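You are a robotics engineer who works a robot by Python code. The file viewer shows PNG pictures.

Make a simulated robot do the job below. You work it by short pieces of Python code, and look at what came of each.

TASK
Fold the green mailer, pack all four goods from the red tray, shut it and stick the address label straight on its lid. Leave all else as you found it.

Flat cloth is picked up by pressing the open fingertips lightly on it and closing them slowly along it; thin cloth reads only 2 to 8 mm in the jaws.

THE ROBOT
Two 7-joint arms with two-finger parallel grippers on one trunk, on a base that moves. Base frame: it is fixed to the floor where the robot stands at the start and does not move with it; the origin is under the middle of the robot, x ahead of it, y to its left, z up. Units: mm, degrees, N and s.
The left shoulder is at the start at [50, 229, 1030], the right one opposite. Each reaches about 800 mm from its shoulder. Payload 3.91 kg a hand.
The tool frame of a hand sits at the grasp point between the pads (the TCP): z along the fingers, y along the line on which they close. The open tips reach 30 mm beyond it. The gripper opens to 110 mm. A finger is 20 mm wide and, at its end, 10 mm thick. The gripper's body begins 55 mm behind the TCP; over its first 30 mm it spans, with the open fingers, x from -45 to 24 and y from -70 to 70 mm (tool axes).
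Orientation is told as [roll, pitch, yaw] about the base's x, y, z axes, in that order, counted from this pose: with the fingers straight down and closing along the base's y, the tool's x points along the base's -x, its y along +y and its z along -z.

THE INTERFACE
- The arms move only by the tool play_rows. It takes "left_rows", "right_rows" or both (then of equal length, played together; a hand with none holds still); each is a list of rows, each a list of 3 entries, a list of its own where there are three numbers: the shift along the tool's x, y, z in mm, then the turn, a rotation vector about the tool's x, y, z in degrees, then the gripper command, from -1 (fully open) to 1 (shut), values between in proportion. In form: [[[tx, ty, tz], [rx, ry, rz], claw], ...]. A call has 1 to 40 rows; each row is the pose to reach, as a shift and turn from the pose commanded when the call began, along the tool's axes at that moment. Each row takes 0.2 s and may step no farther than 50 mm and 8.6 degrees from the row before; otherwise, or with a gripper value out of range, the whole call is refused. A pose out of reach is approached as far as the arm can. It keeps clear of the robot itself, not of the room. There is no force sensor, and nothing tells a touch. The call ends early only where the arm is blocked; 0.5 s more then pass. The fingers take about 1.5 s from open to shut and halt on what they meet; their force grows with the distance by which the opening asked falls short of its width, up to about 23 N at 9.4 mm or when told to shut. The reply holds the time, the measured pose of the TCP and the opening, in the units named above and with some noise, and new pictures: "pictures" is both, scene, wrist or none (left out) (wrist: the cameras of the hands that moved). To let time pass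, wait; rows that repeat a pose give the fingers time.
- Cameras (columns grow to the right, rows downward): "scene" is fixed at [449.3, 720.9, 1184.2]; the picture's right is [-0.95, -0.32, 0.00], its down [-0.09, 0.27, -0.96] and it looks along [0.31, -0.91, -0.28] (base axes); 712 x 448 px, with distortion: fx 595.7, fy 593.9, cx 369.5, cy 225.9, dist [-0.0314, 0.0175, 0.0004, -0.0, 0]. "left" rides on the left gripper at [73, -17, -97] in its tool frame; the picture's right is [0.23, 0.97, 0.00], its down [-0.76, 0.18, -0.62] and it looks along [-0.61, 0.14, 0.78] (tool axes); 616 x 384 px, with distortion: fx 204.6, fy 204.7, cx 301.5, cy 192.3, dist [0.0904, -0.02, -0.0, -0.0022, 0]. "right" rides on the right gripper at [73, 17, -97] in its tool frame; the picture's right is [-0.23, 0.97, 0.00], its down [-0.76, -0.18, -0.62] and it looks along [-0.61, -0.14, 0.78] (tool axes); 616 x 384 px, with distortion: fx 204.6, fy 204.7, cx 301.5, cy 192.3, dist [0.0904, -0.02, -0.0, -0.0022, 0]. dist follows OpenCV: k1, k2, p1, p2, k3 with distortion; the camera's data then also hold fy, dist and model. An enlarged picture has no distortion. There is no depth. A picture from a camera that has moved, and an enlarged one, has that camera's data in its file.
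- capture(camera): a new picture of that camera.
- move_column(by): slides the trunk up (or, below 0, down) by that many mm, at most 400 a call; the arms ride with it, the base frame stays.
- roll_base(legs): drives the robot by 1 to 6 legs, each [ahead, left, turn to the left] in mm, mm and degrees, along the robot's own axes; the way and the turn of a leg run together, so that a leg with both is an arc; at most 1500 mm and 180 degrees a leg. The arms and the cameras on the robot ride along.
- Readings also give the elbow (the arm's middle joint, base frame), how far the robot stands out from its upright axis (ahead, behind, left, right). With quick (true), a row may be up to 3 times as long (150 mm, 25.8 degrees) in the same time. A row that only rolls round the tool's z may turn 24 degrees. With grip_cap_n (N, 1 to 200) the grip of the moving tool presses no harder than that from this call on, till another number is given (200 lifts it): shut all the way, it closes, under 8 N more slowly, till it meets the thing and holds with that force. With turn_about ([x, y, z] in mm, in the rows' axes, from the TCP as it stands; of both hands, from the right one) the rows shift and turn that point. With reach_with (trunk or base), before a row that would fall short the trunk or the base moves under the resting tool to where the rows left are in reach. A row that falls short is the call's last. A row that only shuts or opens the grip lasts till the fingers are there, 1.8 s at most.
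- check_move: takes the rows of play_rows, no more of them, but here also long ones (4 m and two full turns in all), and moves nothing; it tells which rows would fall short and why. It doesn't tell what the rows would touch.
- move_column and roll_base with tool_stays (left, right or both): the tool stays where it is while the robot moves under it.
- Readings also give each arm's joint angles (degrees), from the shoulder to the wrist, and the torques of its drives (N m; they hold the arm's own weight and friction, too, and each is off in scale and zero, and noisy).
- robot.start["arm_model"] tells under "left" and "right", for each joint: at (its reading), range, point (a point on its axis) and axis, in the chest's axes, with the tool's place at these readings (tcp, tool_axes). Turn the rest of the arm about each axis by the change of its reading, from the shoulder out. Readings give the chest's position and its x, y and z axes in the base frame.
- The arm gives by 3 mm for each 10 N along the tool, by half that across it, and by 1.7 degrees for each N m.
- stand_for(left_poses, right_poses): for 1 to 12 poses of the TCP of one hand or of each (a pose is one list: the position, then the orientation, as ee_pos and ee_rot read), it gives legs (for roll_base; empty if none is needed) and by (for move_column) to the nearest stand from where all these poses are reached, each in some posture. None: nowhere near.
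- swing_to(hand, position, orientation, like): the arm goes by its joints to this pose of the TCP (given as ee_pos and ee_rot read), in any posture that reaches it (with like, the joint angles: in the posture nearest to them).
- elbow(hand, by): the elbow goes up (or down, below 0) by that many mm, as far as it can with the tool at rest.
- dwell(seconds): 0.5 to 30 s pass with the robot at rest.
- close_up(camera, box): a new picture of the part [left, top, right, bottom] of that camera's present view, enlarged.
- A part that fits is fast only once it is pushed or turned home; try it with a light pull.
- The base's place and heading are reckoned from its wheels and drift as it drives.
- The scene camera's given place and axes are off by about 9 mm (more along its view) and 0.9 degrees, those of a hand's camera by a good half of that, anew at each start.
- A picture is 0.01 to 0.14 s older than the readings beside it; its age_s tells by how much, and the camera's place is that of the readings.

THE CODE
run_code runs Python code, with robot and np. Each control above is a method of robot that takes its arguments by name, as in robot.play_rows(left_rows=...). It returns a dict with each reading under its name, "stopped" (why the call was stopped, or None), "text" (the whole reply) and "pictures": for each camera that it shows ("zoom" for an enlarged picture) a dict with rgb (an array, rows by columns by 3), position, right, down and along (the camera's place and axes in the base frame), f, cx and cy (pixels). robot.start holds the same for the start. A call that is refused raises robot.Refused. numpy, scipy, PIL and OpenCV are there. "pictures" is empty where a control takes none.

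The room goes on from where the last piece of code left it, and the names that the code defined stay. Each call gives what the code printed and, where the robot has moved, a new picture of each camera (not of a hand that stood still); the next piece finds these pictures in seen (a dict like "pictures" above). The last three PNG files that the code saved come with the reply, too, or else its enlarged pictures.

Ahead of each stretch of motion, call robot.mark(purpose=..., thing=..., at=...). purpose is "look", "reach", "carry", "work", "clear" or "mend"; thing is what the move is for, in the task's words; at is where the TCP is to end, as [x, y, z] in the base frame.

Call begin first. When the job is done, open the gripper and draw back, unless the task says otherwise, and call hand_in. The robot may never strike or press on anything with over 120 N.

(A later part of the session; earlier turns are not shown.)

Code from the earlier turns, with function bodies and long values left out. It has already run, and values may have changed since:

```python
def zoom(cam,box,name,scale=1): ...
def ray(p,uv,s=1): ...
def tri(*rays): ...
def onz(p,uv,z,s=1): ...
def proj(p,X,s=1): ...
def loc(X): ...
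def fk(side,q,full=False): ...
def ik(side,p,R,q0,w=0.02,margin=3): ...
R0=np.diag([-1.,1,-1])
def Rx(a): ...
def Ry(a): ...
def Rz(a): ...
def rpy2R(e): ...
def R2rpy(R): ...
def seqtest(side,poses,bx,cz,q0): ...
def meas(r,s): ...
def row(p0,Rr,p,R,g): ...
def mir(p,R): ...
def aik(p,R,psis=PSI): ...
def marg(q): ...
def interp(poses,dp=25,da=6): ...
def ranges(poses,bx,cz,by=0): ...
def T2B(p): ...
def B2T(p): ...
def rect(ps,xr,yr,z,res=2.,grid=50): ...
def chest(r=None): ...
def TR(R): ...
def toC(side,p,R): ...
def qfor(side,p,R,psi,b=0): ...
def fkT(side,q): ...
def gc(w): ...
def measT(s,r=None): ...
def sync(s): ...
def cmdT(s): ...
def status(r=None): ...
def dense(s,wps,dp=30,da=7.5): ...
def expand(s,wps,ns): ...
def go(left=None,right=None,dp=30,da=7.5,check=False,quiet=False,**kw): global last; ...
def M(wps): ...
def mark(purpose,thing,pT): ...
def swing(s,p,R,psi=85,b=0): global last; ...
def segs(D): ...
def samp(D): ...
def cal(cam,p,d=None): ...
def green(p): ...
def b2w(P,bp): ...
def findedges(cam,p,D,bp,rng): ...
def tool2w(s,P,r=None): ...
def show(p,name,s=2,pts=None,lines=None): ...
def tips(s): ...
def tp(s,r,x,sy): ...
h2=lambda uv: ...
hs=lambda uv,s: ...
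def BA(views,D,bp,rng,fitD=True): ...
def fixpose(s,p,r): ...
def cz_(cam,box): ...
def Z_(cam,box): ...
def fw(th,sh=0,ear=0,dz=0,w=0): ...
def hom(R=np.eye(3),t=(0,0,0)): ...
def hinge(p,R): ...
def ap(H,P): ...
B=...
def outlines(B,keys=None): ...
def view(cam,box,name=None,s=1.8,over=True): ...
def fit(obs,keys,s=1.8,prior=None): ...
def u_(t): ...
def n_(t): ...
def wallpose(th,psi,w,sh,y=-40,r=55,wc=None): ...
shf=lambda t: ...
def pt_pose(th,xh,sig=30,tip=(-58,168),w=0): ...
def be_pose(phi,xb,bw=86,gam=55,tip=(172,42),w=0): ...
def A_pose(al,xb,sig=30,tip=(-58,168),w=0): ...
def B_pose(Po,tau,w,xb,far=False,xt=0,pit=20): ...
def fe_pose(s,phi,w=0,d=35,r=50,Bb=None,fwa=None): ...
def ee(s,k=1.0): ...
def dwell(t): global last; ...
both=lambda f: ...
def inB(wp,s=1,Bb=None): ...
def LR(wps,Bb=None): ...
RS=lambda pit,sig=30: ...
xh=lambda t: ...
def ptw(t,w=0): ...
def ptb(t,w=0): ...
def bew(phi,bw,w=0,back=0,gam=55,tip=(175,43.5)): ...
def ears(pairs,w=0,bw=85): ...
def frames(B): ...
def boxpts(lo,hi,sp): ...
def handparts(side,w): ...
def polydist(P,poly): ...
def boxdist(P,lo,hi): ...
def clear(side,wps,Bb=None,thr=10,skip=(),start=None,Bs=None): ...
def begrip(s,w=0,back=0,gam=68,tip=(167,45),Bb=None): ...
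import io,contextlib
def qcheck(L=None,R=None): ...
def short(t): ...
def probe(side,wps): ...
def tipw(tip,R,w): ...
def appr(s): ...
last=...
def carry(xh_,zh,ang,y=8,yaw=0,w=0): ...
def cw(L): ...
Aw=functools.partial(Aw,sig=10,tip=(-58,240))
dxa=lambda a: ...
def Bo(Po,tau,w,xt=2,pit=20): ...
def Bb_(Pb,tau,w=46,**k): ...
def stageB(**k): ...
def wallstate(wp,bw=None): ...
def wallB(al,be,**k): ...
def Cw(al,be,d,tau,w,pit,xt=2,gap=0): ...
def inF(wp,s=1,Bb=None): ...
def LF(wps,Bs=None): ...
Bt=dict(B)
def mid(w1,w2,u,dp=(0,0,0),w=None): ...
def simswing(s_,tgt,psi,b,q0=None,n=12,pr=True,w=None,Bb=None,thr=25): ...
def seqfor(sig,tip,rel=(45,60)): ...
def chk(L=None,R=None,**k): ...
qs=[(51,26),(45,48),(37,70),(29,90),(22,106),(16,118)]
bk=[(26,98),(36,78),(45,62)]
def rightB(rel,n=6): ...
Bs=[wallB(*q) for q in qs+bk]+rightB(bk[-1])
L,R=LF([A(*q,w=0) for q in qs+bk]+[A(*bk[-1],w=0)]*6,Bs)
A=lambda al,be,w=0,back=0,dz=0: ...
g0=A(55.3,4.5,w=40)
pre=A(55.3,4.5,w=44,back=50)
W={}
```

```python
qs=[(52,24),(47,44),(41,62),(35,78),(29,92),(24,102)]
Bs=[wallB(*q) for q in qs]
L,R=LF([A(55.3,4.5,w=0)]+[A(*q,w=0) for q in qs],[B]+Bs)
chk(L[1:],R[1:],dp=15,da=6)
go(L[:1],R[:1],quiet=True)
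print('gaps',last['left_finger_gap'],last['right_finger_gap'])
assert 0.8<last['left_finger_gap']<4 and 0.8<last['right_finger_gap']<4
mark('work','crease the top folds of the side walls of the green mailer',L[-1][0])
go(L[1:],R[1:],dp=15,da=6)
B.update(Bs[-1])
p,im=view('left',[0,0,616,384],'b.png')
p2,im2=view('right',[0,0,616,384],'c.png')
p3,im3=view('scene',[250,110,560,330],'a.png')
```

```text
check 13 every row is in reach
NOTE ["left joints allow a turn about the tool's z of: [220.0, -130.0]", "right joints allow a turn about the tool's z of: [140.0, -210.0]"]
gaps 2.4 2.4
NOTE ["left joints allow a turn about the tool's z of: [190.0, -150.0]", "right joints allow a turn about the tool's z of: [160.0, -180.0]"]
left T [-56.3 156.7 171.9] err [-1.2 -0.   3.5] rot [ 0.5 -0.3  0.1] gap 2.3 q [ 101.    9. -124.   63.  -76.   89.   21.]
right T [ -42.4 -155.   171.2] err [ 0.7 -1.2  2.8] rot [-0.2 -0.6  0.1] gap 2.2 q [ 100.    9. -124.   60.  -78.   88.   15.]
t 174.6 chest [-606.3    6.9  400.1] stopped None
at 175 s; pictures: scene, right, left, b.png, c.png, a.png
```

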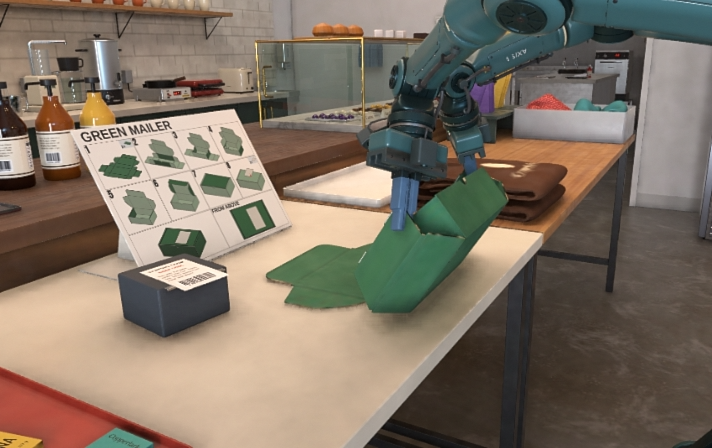

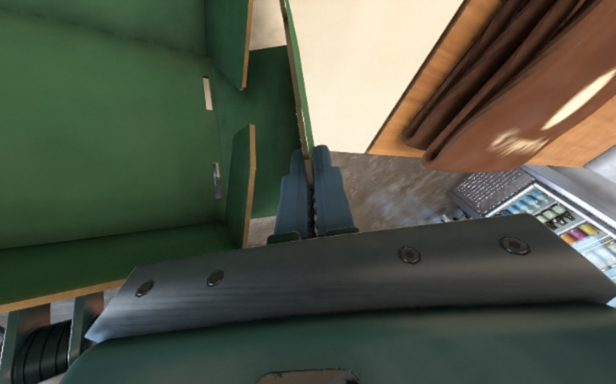

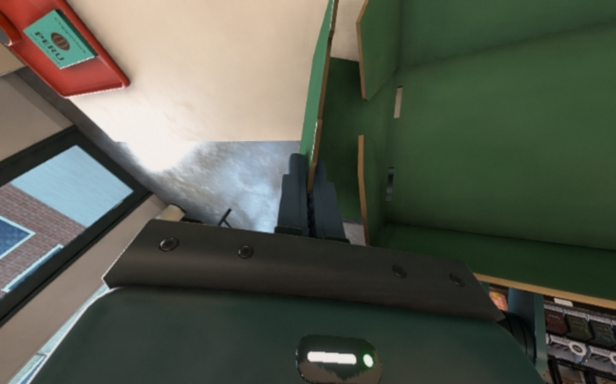

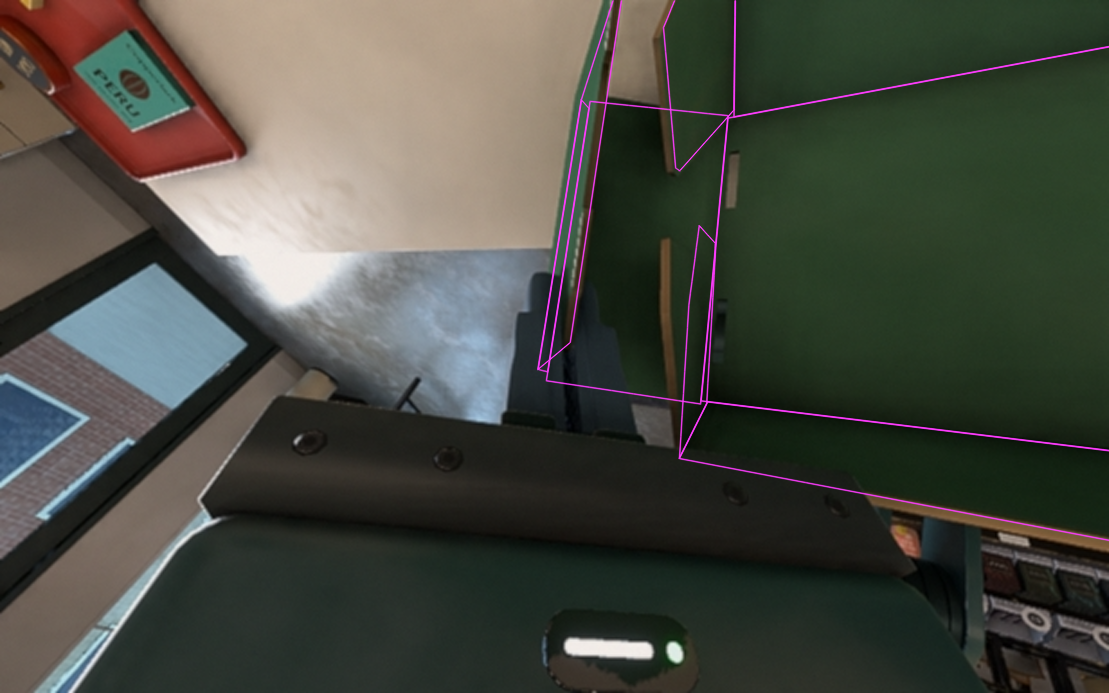

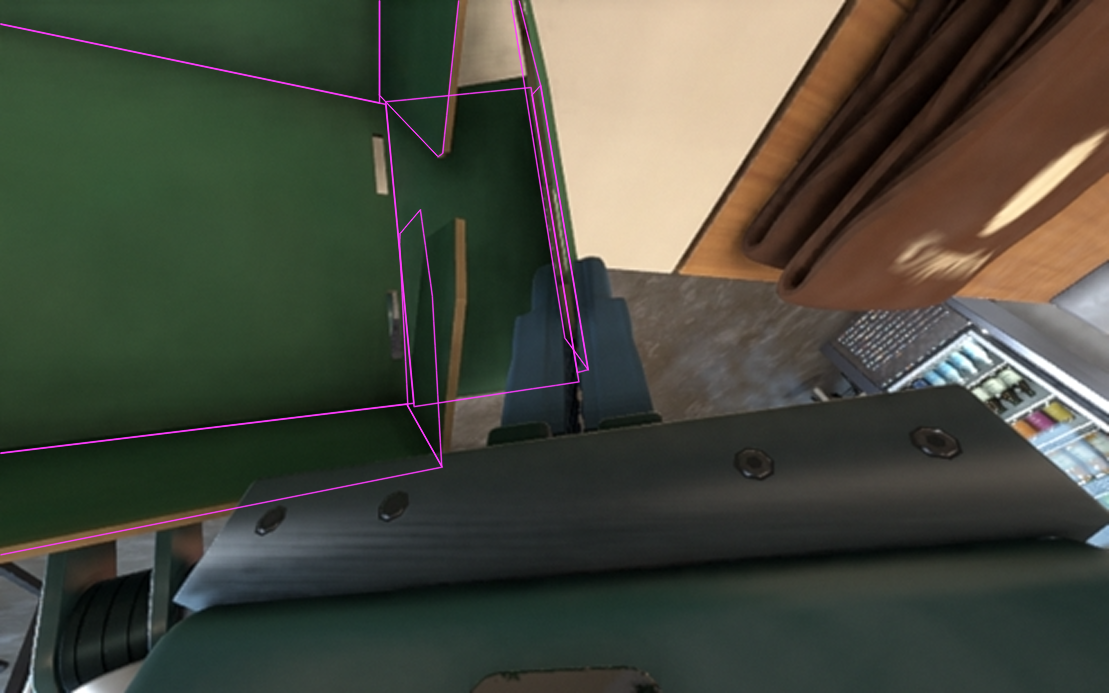

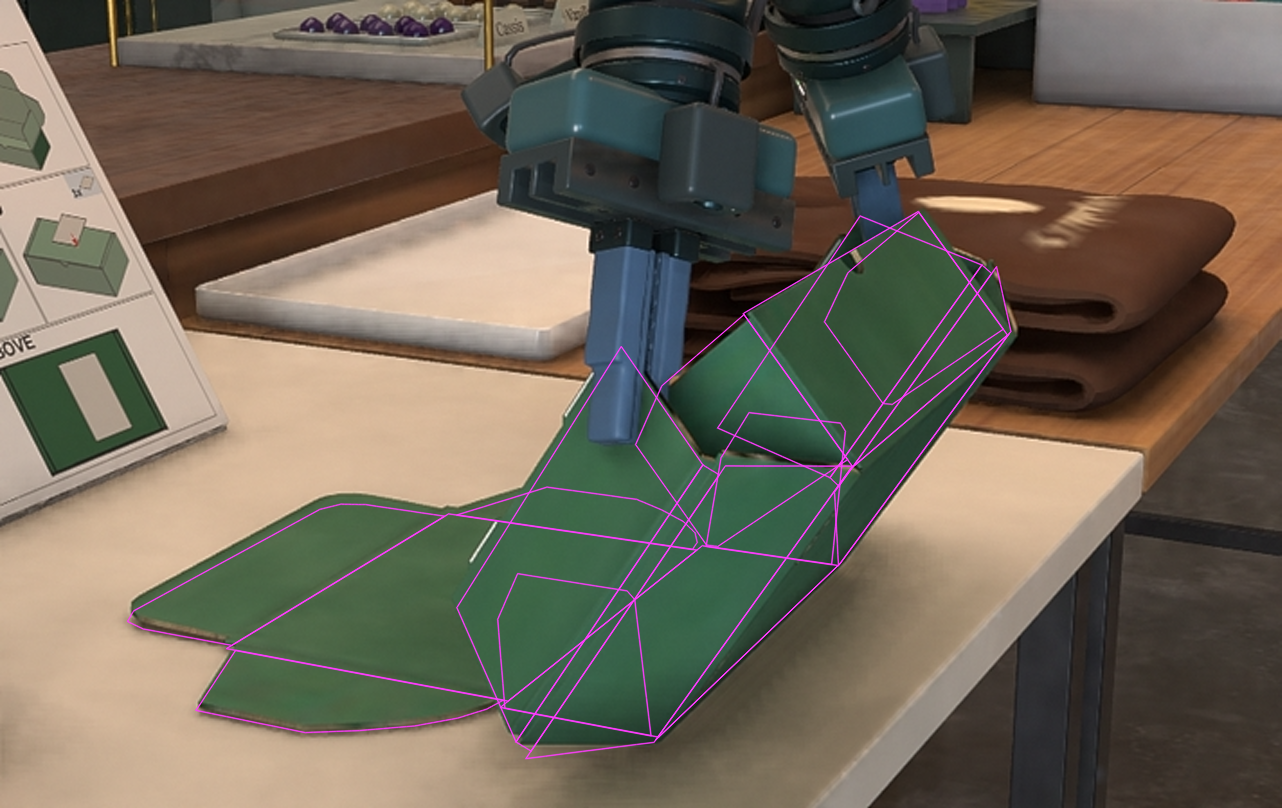

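```python
B.update(feL=76,feR=76,fw=70)
ab=[(24,102),(24,102),(26,98),(33,84),(42,68),(50,54)]
us=[0.1,0.25,0.45,0.65,0.85,1.0]
Bs=[wallB(*q,pitch=Bt['pitch']*(1-u),x=Bt['x']+(-8-Bt['x'])*u,y=Bt['y']+(4-Bt['y'])*u,yaw=Bt['yaw']*(1-u),z=3*(u<0.99),bw=59) for q,u in zip(ab,us)]
L,R=LF([A(*q,w=0)+(n,) for q,n in zip(ab,(4,5,4,4,4,4))],Bs)
clear('left',[w[:2]+(3,) for w in L],Bs=Bs,thr=12,skip=[('f+','s2L'),('f-','s2L')])
t=qcheck(L,R);print(t[:500])
assert 'every row' in t
mark('mend','set the green mailer upright again',L[-1][0])
go(L,R,dp=15,da=6)
B.update(Bs[-1])
p,im=view('left',[0,0,616,384],'b.png')
p2,im2=view('right',[0,0,616,384],'c.png')
p3,im3=view('scene',[250,110,560,330],'a.png')
```

```text
left clear: {('f+', 'feL'): (8.2, 1.0), ('body', 'fw'): (7.6, 1.0)}
every row is in reach
NOTE ["left joints allow a turn about the tool's z of: [290.0, -100.0]", "right joints allow a turn about the tool's z of: [100.0, -290.0]"]
left T [-74.6 158.8 126.1] err [ 0.3 -0.6  2.6] rot [-0.   0.3  0.3] gap 2.3 q [  97.   28. -128.  109. -148.   70.  101.]
right T [ -73.4 -151.9  124.6] err [ 1.5 -0.5  1.1] rot [-0.3  0.2  0. ] gap 2.2 q [  96.   29. -127.  108. -149.   70.   98.]
t 180.2 chest [-605.7    5.5  402.2] stopped None
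at 180 s; pictures: scene, right, left, b.png, c.png, a.png
```

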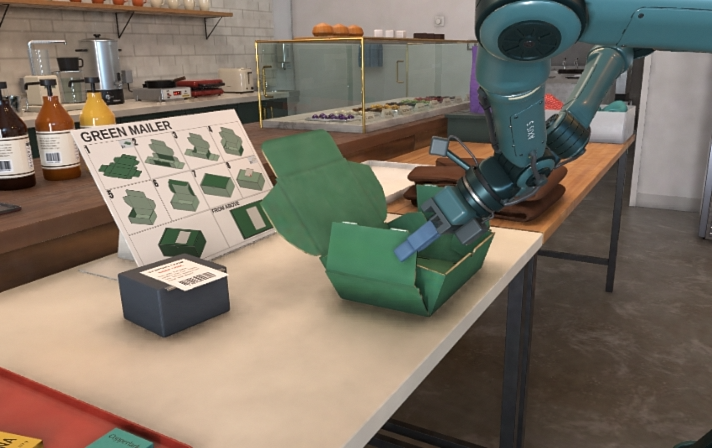

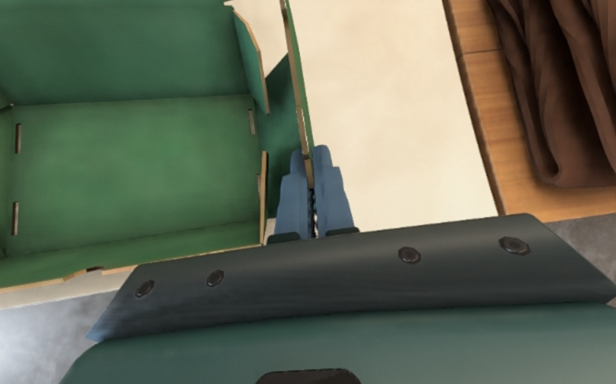

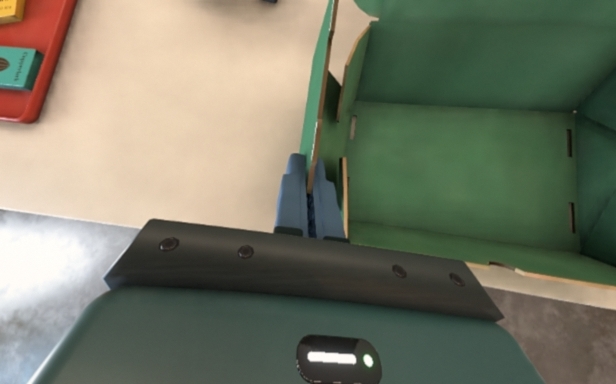

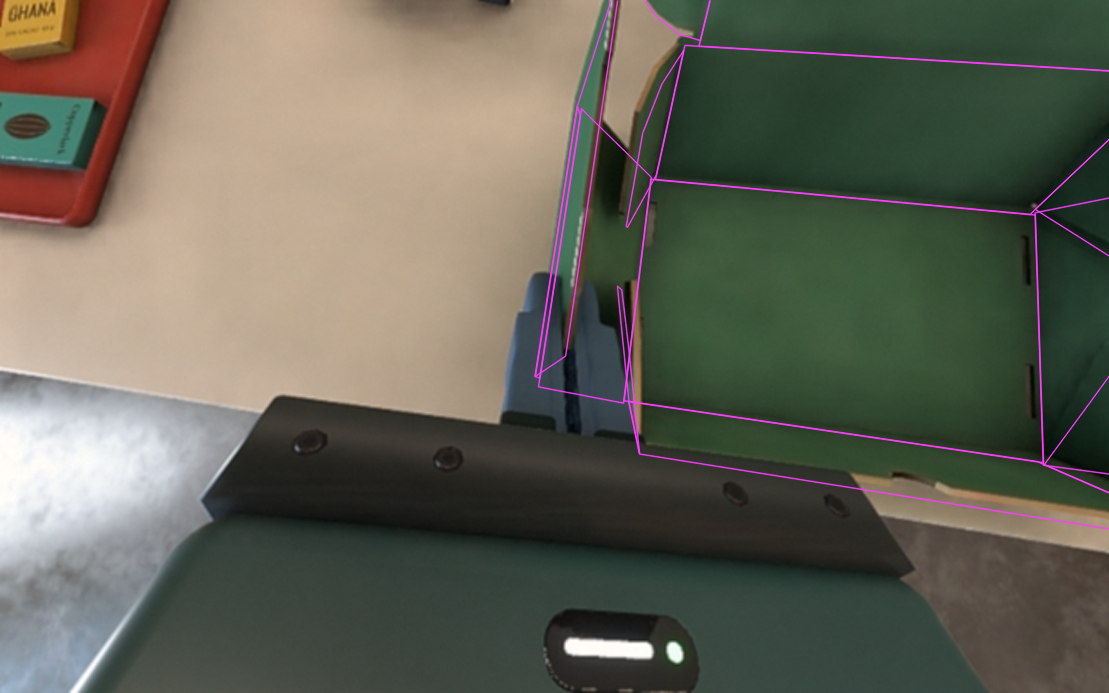

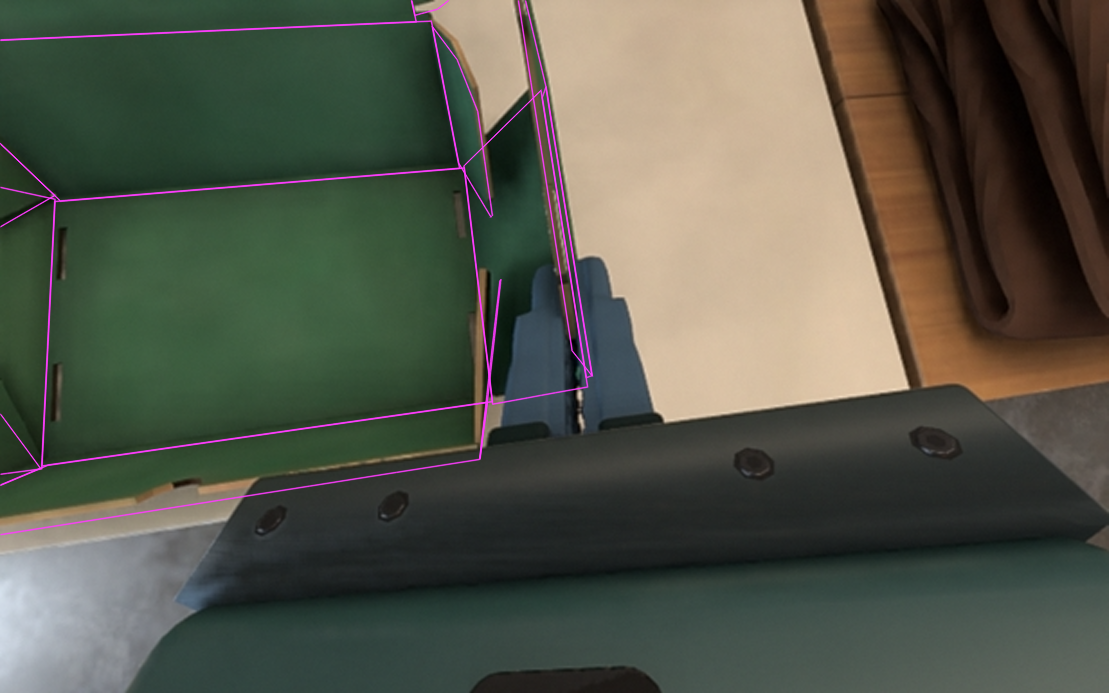

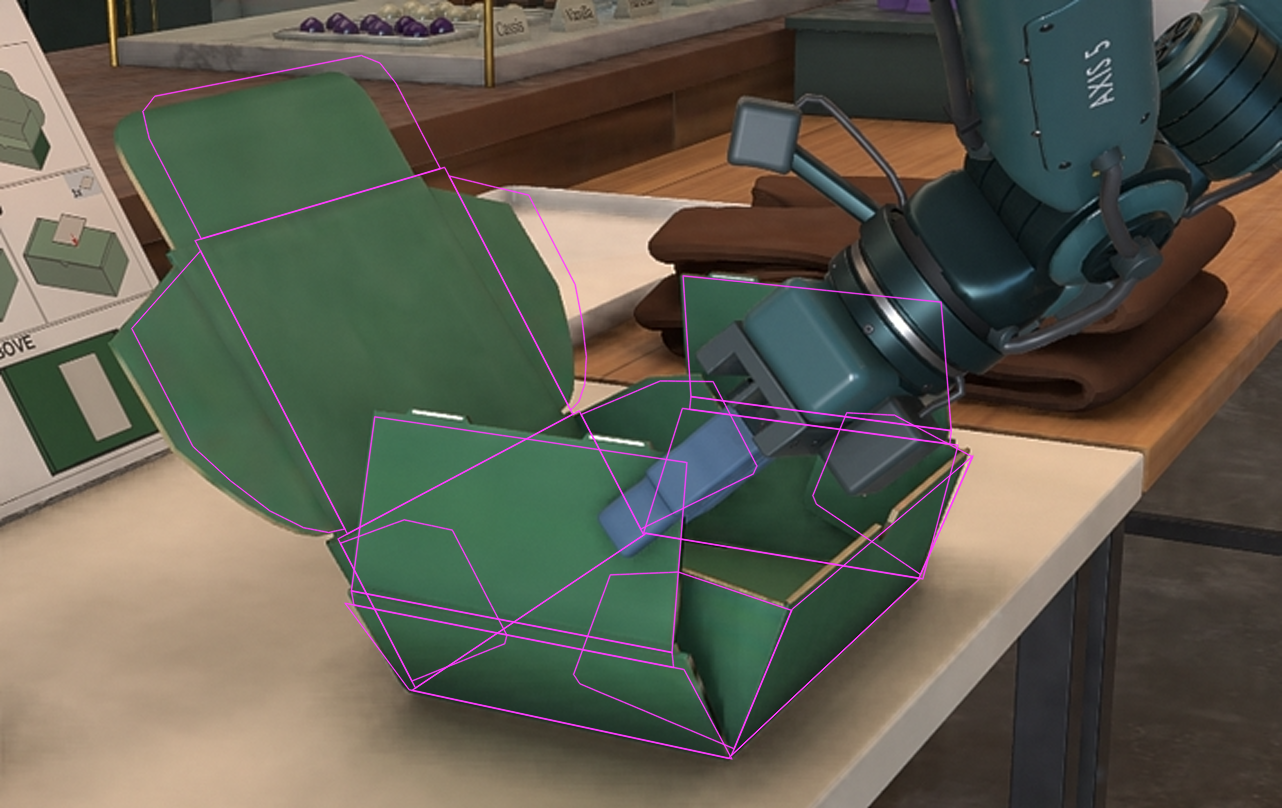

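```python
obs=[(p3,'oL',(78,120,0),(411,690)),(p3,'oL',(-78,120,0),(730,757)),(p3,'floor',(-76.5,-120,0),(922,577)),(p3,'fw',(-149.8,117,1.5),(787,605)),(p3,'fw',(-149.8,-117,1.5),(966,451)),(p3,'bw',(151.5,117,1.5),(329,541)),(p3,'lid',(300,109.5,1.5),(170,254)),(p3,'wL',(271.3,175.5,1.5),(110,344)),(p3,'wR',(271.3,-175.5,1.5),(508,204)),
(p3,'s2L',(70.9,275.5,0),(375,411)),(p3,'oL',(78,195,0),(349,593)),(p3,'oL',(-78,195,0),(680,655)),
(p2,'floor',(76.5,120,3),(55,201)),(p2,'floor',(-76.5,120,3),(42,466)),(p2,'bw',(151.5,-117,1.5),(432,16)),(p2,'beR',(132.9,-189.8,1.5),(479,91)),(p2,'beR',(145.9,-164.5,1.5),(452,38)),(p2,'feR',(-132.9,-189.8,1.5),(485,270)),
(p,'beL',(132.9,189.8,1.5),(638,113)),(p,'beL',(145.9,164.5,1.5),(656,64)),(p,'feL',(-132.9,189.8,1.5),(632,282)),(p,'floor',(76.5,-120,3),(1035,213)),(p,'floor',(-76.5,-120,3),(1045,463))]
fit(obs,['x','y','yaw','fw','bw','lid','oL','beR','feR','beL','feL'])
show(p3,'a.png',1.8,lines=outlines(B));show(p2,'c.png',1.8,lines=outlines(B));print(B)
```

```text
{'x': -7.5, 'y': 3.4, 'yaw': 0.1, 'fw': 72.5, 'bw': 53.5, 'lid': 2.1, 'oL': 53.0, 'beR': 75.9, 'feR': 81.1, 'beL': 72.3, 'feL': 79.2} res mm [-1.6  0.7  0.1  1.5 -1.8  1.6 -1.  -0.2 -0.2  0.5 -1.   1.5  0.9  1.1  0.2 -0.6  0.5  1.5  2.8 -1.2 -0.7  1.9  2.4  3.1 -2.6 -1.7 -2.1 -0.7  0.2  0.8 -1.7 -1.6  2.3
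  2.5 -0.   0.8 -0.8 -1.3  1.1  2.5  0.   0.4  3.4 -0.7  2.2 -1.5]
{'x': -7.5309485921407875, 'y': 3.3537832575948974, 'z': 0, 'yaw': 0.10425590011108636, 'pitch': 0.0, 'fw': 72.50732534076872, 'bw': 53.54172474007435, 'lid': 2.056183986277532, 'flap': 0, 'feL': 79.19814090652243, 'feR': 81.08054271268873, 'beL': 72.2521884106298, 'beR': 75.87372109790525, 'oL': 53.00848445844887, 'oR': 50, 's1L': 27.0, 's1R': 27.0, 's2L': 27.0, 's2R': 27.0, 'wL': 0, 'wR': 0, 'roll': 0}
at 180 s; pictures: a.png, c.png
```

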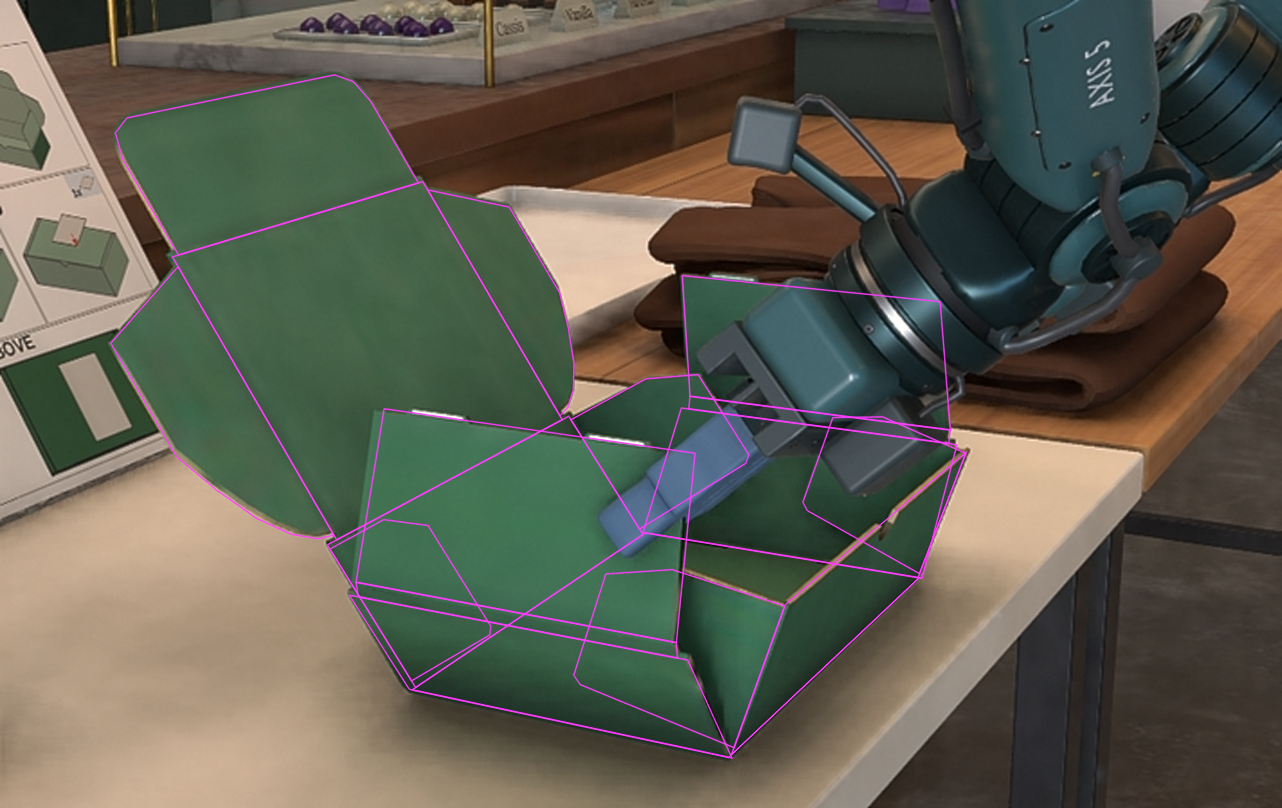

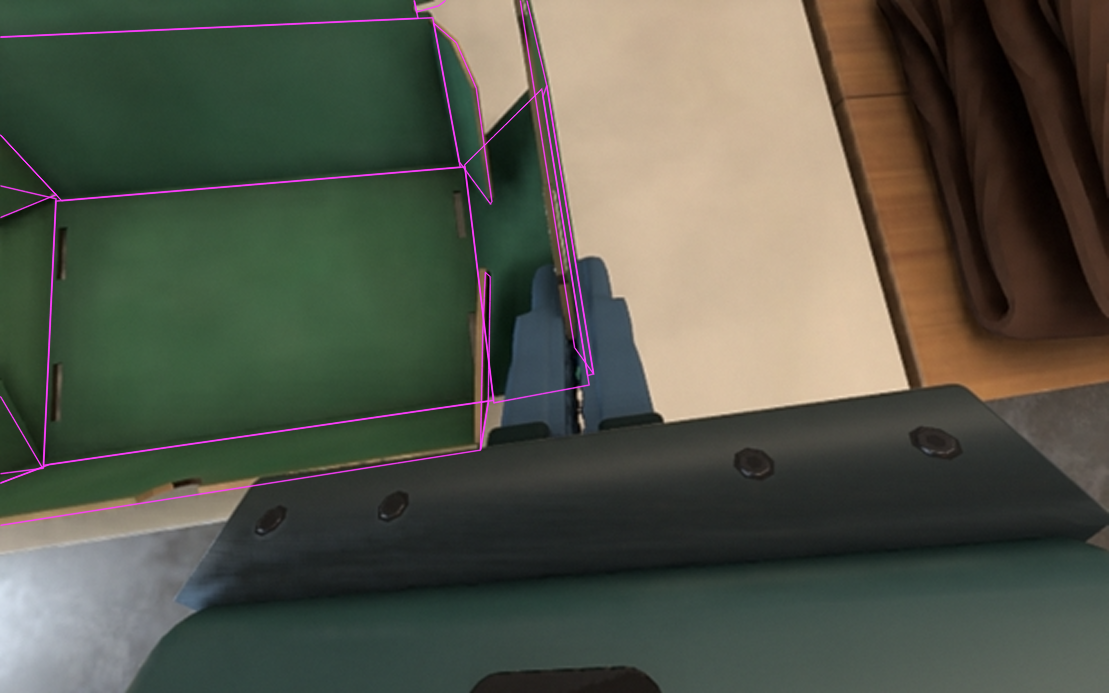

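```python
B.update(oL=52,oR=52,s1L=26,s2L=26,s1R=26,s2R=26)
def earpt(k,h,s,Bb):   # top-edge point of an ear in box frame; k 'beR'/'feR'
    b=dict(Bb);b.update(x=0,y=0,yaw=0);sx=1 if k[0]=='b' else -1
    return ap(frames(b)[k],(sx*(76.5+h),-(117+s),1.5))
def drag(bw,fw,pre=1.5,lift=0,tilt=4,sb=64,sf=58):
    Bb=dict(B);Bb.update(bw=bw,fw=fw)
    hs=lambda s:69.4+(56.4-69.4)*(s-47.5)/25.3
    pb=earpt('beR',hs(sb),sb,Bb);pf=earpt('feR',hs(sf),sf,Bb)
    # outer edges of the finger tips ride on these points; keep tips above nearby higher ear points
    pb[2]=max(earpt('beR',hs(s),s,Bb)[2] for s in np.linspace(sb,min(sb+8,72.8),4));pf[2]=max(earpt('feR',hs(s),s,Bb)[2] for s in np.linspace(sf,sf+8,4))
    d=pb-pf;pit=np.degrees(np.arctan2(d[2],d[0]));w=np.hypot(d[0],d[2])-17
    R=Rx(-tilt)@Ry(-pit)@Rz(90)@R0;c=(pb+pf)/2+[0,0,lift-pre]
    return (c-30*R[:,2],R,float(w)),Bb
dr=[(53.5,72.5),(60,73),(67,75),(74,78),(80,82),(86.5,87.5)]
for a in dr:
    w,Bb=drag(*a);print(a,w[0].round(1),round(w[2],1),w[1][:,2].round(2),end=' ');clear('right',[inB(w)],Bs=[Bb],thr=15,start=inB(w))
above=inB(drag(53.5,72.5,lift=75)[0])
r1=inF(A(52,52,w=30),-1);r2=inF(A(52,52,w=30,back=55),-1)
r1=(cmdT('right')[0],cmdT('right')[1],30)
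WR=[r1,r2,mid(r2,above,0.5,(-14,-6,32),70),above]
for w in WR: print(w[0].round(0),w[2])
clear('right',WR[1:],thr=20,start=r1)
chk(None,WR[1:]+[inB(drag(*a)[0]) for a in dr],dp=25,da=6)
```

```text
(53.5, 72.5) [   8.3 -127.2  112.6] 87.3 [ 0.1 -0.1 -1. ] right clear: {('f+', 'feR'): (0.0, 1.0), ('f+', 's2R'): (13.0, 1.0), ('f-', 'beR'): (0.0, 1.0), ('f-', 's2R'): (12.9, 1.0)}
(60, 73) [   4.4 -127.2  110.9] 76.8 [ 0.1 -0.1 -1. ] right clear: {('f+', 'feR'): (0.0, 1.0), ('f+', 's2R'): (13.1, 1.0), ('f-', 'beR'): (0.0, 1.0), ('f-', 's2R'): (13.1, 1.0)}
(67, 75) [   1.4 -127.2  108.4] 64.0 [ 0.1 -0.1 -1. ] right clear: {('f+', 'feR'): (0.0, 1.0), ('f+', 's2R'): (13.2, 1.0), ('f-', 'beR'): (0.0, 1.0), ('f-', 's2R'): (13.2, 1.0)}
(74, 78) [  -0.6 -127.2  105. ] 50.4 [ 0.  -0.1 -1. ] right clear: {('f+', 'feR'): (0.0, 1.0), ('f+', 's2R'): (13.5, 1.0), ('f-', 'beR'): (0.0, 1.0), ('f-', 's2R'): (13.5, 1.0)}
(80, 82) [  -1.  -127.2  101. ] 37.6 [-0.  -0.1 -1. ] right clear: {('f+', 'feR'): (0.0, 1.0), ('f+', 's2R'): (13.7, 1.0), ('f-', 'beR'): (0.0, 1.0), ('f-', 's2R'): (13.7, 1.0)}
(86.5, 87.5) [  -0.5 -127.2   95.4] 23.4 [-0.1 -0.1 -1. ] right clear: {('f+', 'feR'): (0.0, 1.0), ('f+', 's2R'): (14.1, 1.0), ('f-', 'beR'): (0.0, 1.0), ('f-', 's2R'): (14.2, 1.0), ('body', 'lid'): (9.1, 1.0), ('body', 's2R'): (10.3, 1.0), ('body', 'wR'): (9.1, 1.0)}
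[ -75. -151.  123.] 30
[-114. -141.  162.] 30
[ -71. -138.  207.] 70
[   1. -124.  188.] 87.32915635753322
right clear: {('f+', 's2R'): (13.7, 0.75), ('f-', 'feR'): (16.1, 0.08), ('f-', 's2R'): (12.6, 0.08)}
check 29 every row is in reach
at 180 s; pictures: scene
```

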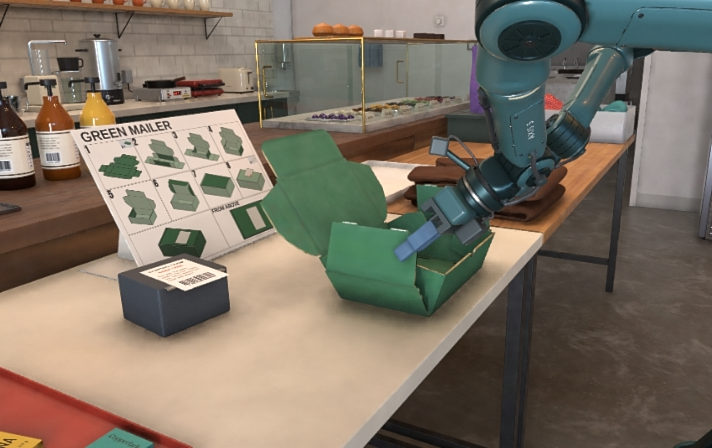

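```python
import functools
drag=functools.partial(drag,sb=58,sf=60) if not isinstance(drag,functools.partial) else drag
above=inB(drag(53.5,72.5,lift=72)[0])
WR=[r1,r2,mid(r2,above,0.5,(-14,-6,32),above[2]),above]
clear('right',WR[1:],thr=12,start=r1)
mark('reach','right ears of the green mailer, to hold the end walls upright',inB(drag(53.5,72.5)[0])[0])
go(None,WR,dp=25,da=6)
p,im=view('left',[308,0,616,300],'b.png')
p2,im2=view('right',[0,0,616,384],'c.png')
p3,im3=view('scene',[330,130,530,290],'a.png')
```

```text
right clear: {}
NOTE ["right joints allow a turn about the tool's z of: [40.0, -300.0]"]
left T [-75.5 159.1 124.9] err [-0.5 -0.3  1.4] rot [-0.2  0.5  0.3] gap 2.3 q [  98.   28. -128.  110. -147.   70.  100.]
right T [   5.8 -123.9  184.8] err [ 0.2 -0.6  0.9] rot [-0.3  0.1  0.1] gap 90.8 q [ 90.  15. -94.  55. -94.  86. 130.]
t 185.5 chest [-605.5    6.2  396.2] stopped None
at 185 s; pictures: scene, right, b.png, c.png, a.png
```

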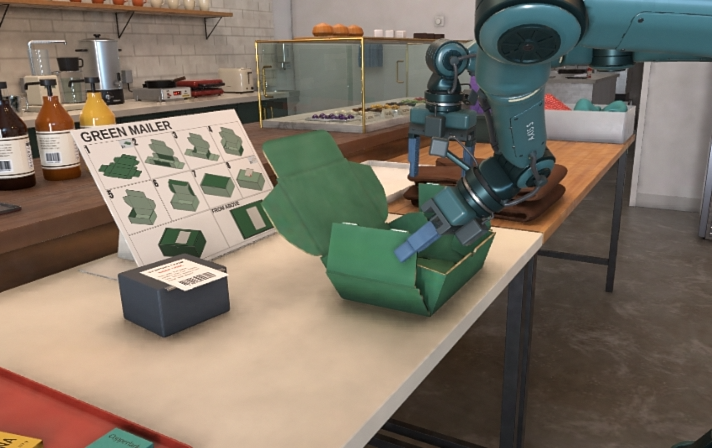

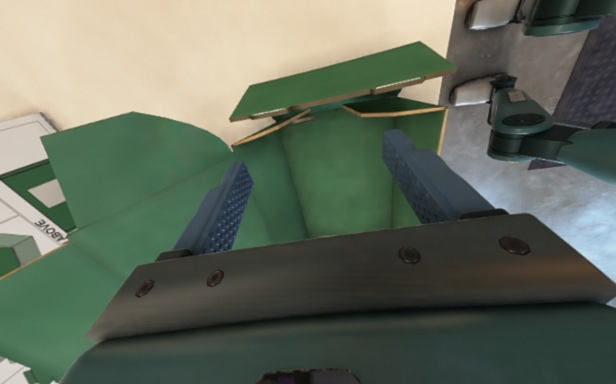

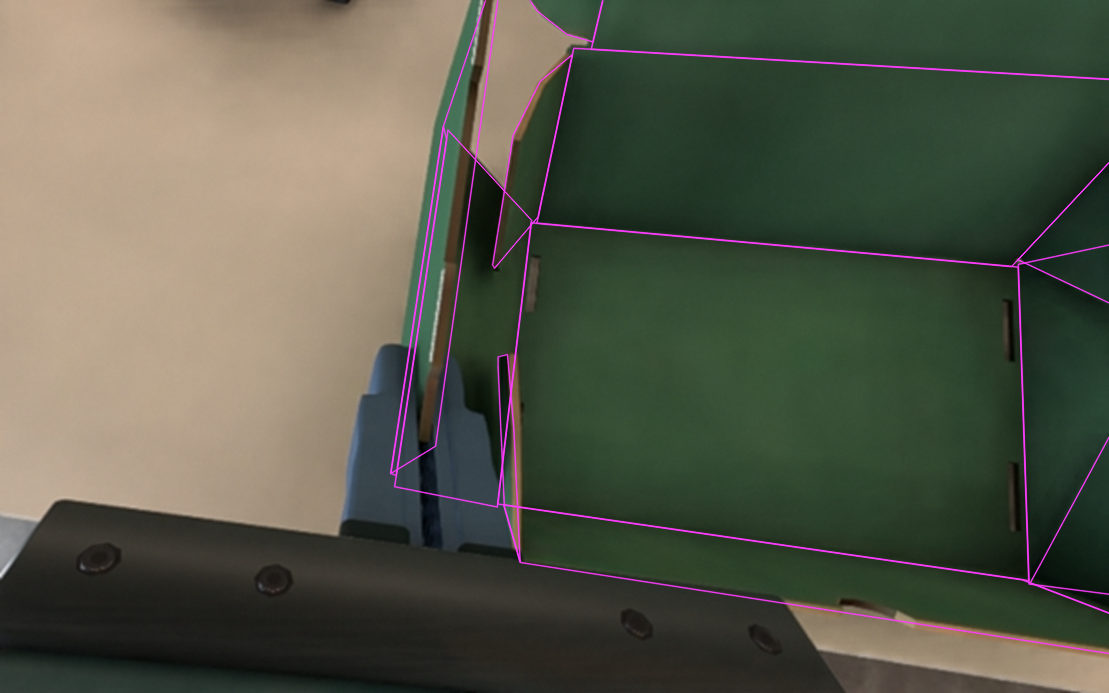

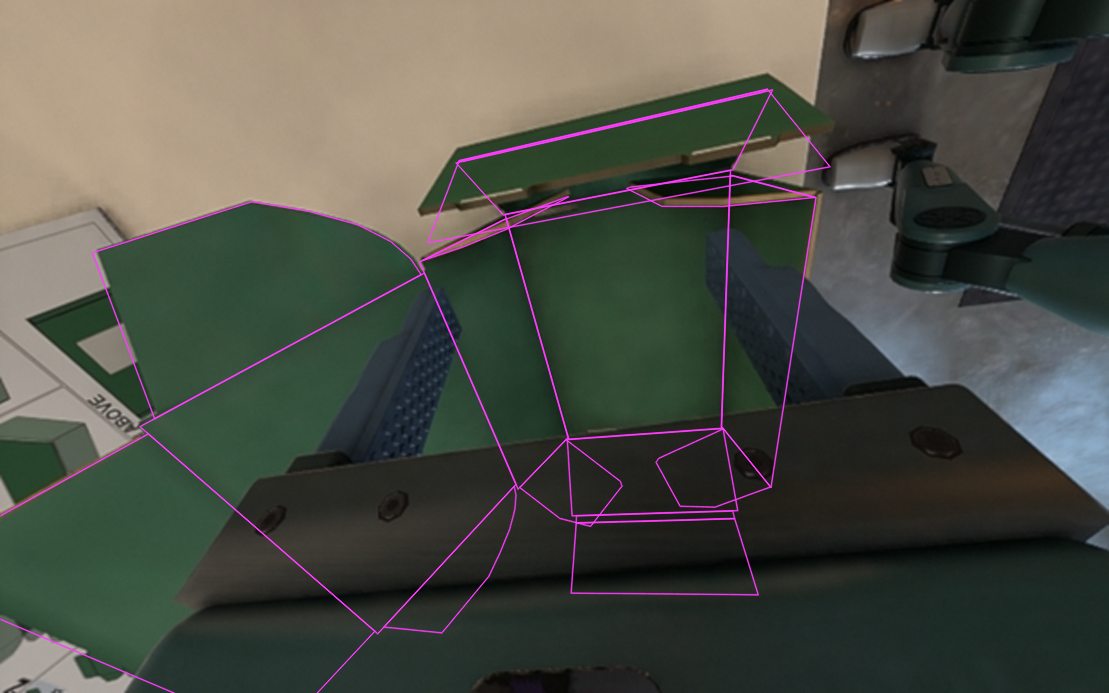

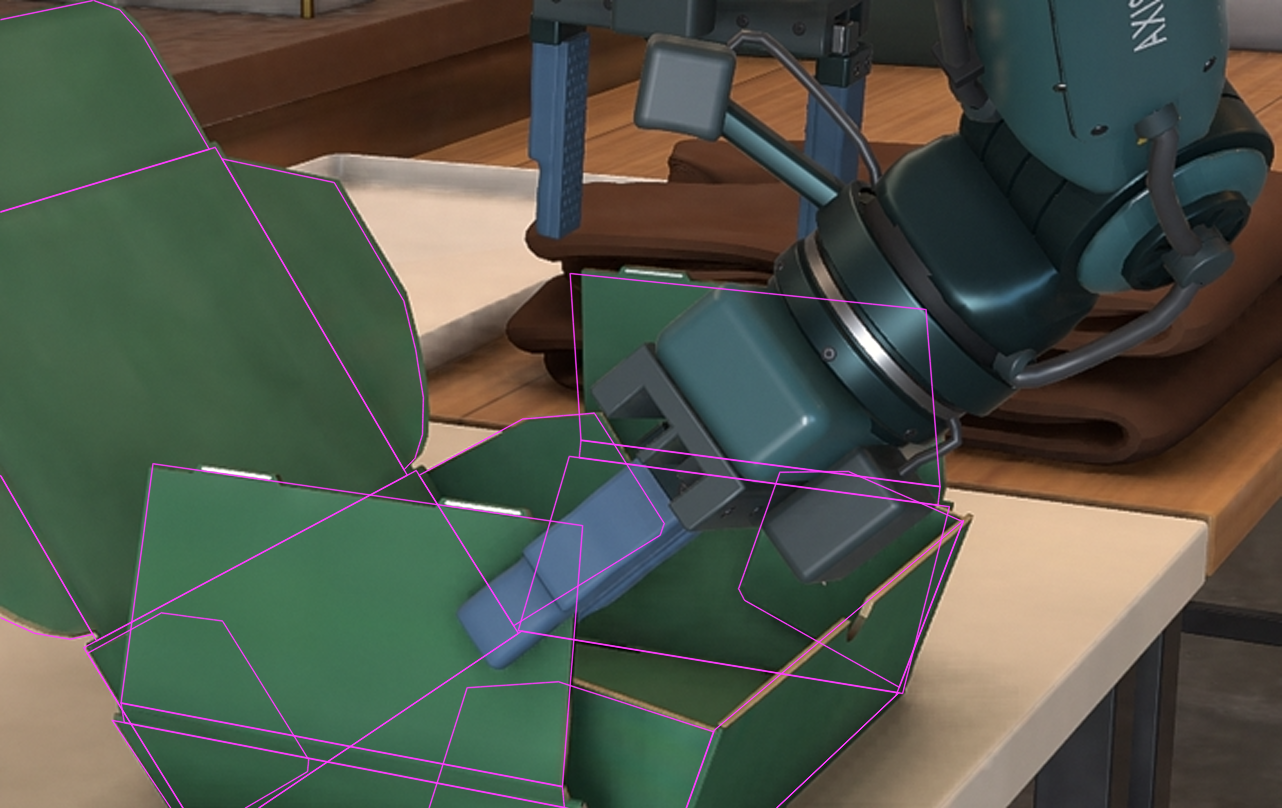

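```python
B.update(oR=44,s1R=26.5,s2R=26.5)
p2,im2=view('right',[210,30,470,190],'c.png',over=False)
w,_=drag(53.5,72.5);w=inB(w);t=w[0]+30*w[1][:,2]
def tipboxes(wp):
    t=wp[0]+30*wp[1][:,2];R=wp[1];o=[]
    for sg in(1,-1): o.append([T2B(t+R[:,0]*a+R[:,1]*sg*(wp[2]/2+b)) for a,b in((-10,0),(10,0),(10,10),(-10,10),(-10,0))])
    return o
show(p2,'b.png',1.8,lines=list(outlines(B))+tipboxes(w))
```

```text
at 185 s; pictures: c.png, b.png
```

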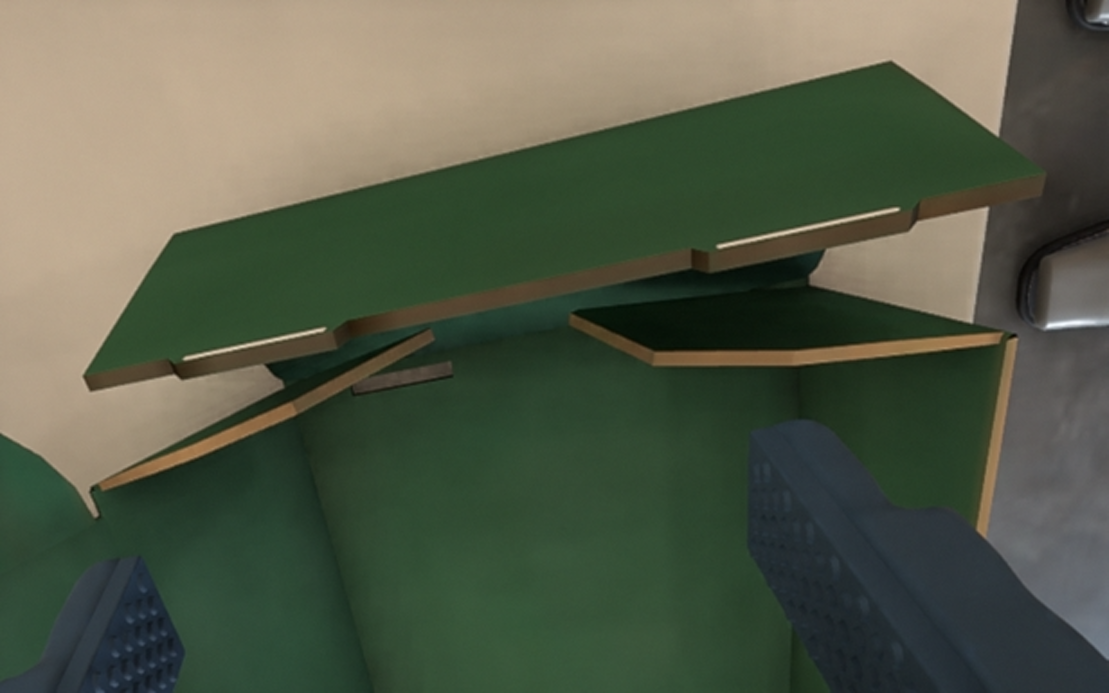

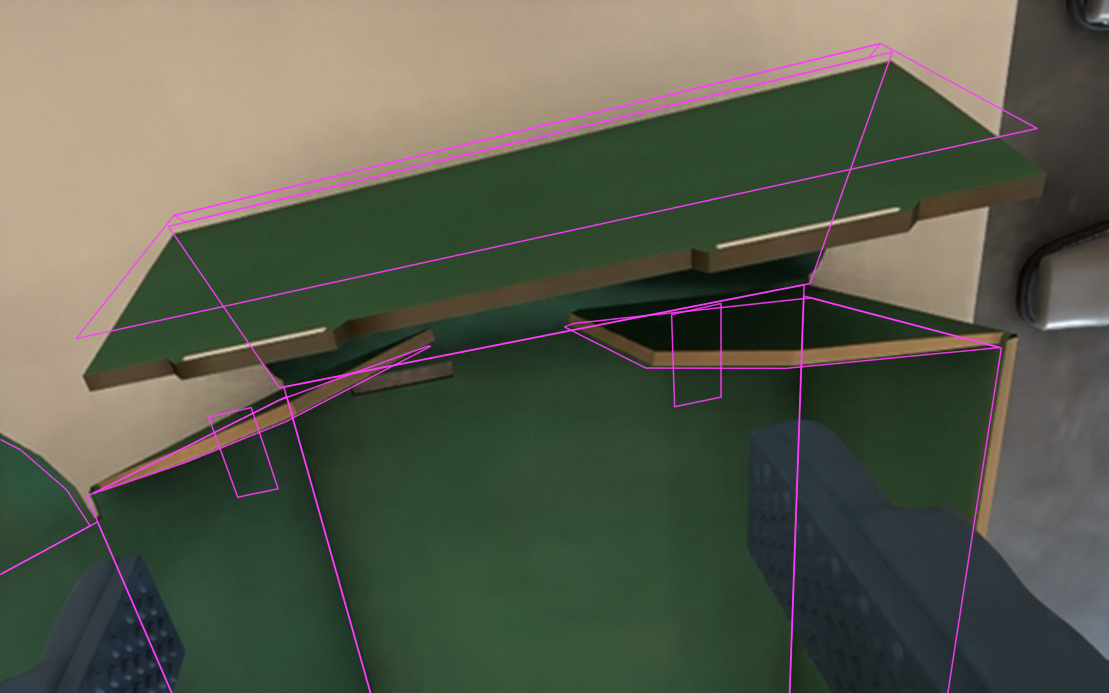

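```python
B.update(oR=47,s1R=27,s2R=27)
off=np.array([-1,-3,0.])
def dw(bw,fw,**k):
    w=inB(drag(bw,fw,**k)[0]);return (w[0]+off,w[1],w[2])
us=np.linspace(0,1,16)
ws=[dw(53.5+(87-53.5)*u,72.5+(88-72.5)*u**1.5,pre=2.2) for u in us]
WR=[dw(53.5,72.5,lift=12),ws[0]+(2,)]+[(ws[i][0],ws[i][1],ws[i-1][2]) for i in range(1,16)]+[ws[-1]]
print([round(w[2],1) for w in WR]);print(WR[-1][0],WR[-1][1][:,2])
ee('right',0.5)
mark('work','draw the front and back walls of the green mailer upright by the ears',WR[-1][0])
go(None,WR,dp=25,da=6)
B.update(bw=87,fw=88)
p,im=view('left',[308,0,616,300],'b.png')
p2,im2=view('right',[130,40,500,270],'c.png')
p3,im3=view('scene',[290,100,550,330],'a.png')
```

```text
[91.6, 91.6, 91.6, 87.9, 83.9, 79.8, 75.5, 71.2, 66.7, 62.3, 57.8, 53.2, 48.7, 44.1, 39.6, 35.1, 30.6, 26.2]
[  -7.5 -126.3   95.1] [ 0.  -0.1 -1. ]
NOTE ["right joints allow a turn about the tool's z of: [40.0, -300.0]"]
left T [-75.9 159.  125. ] err [-0.9 -0.4  1.5] rot [-0.2  0.5  0.3] gap 2.3 q [  98.   28. -128.  110. -147.   70.  100.]
right T [  -7.4 -125.6   98.6] err [0.1 0.7 3.5] rot [-0.2 -0.6  0. ] gap 26.3 q [ 82.  14. -97.  53. -97.  78. 130.]
t 190.2 chest [-606.     6.3  396.2] stopped None
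at 190 s; pictures: scene, right, b.png, c.png, a.png
```

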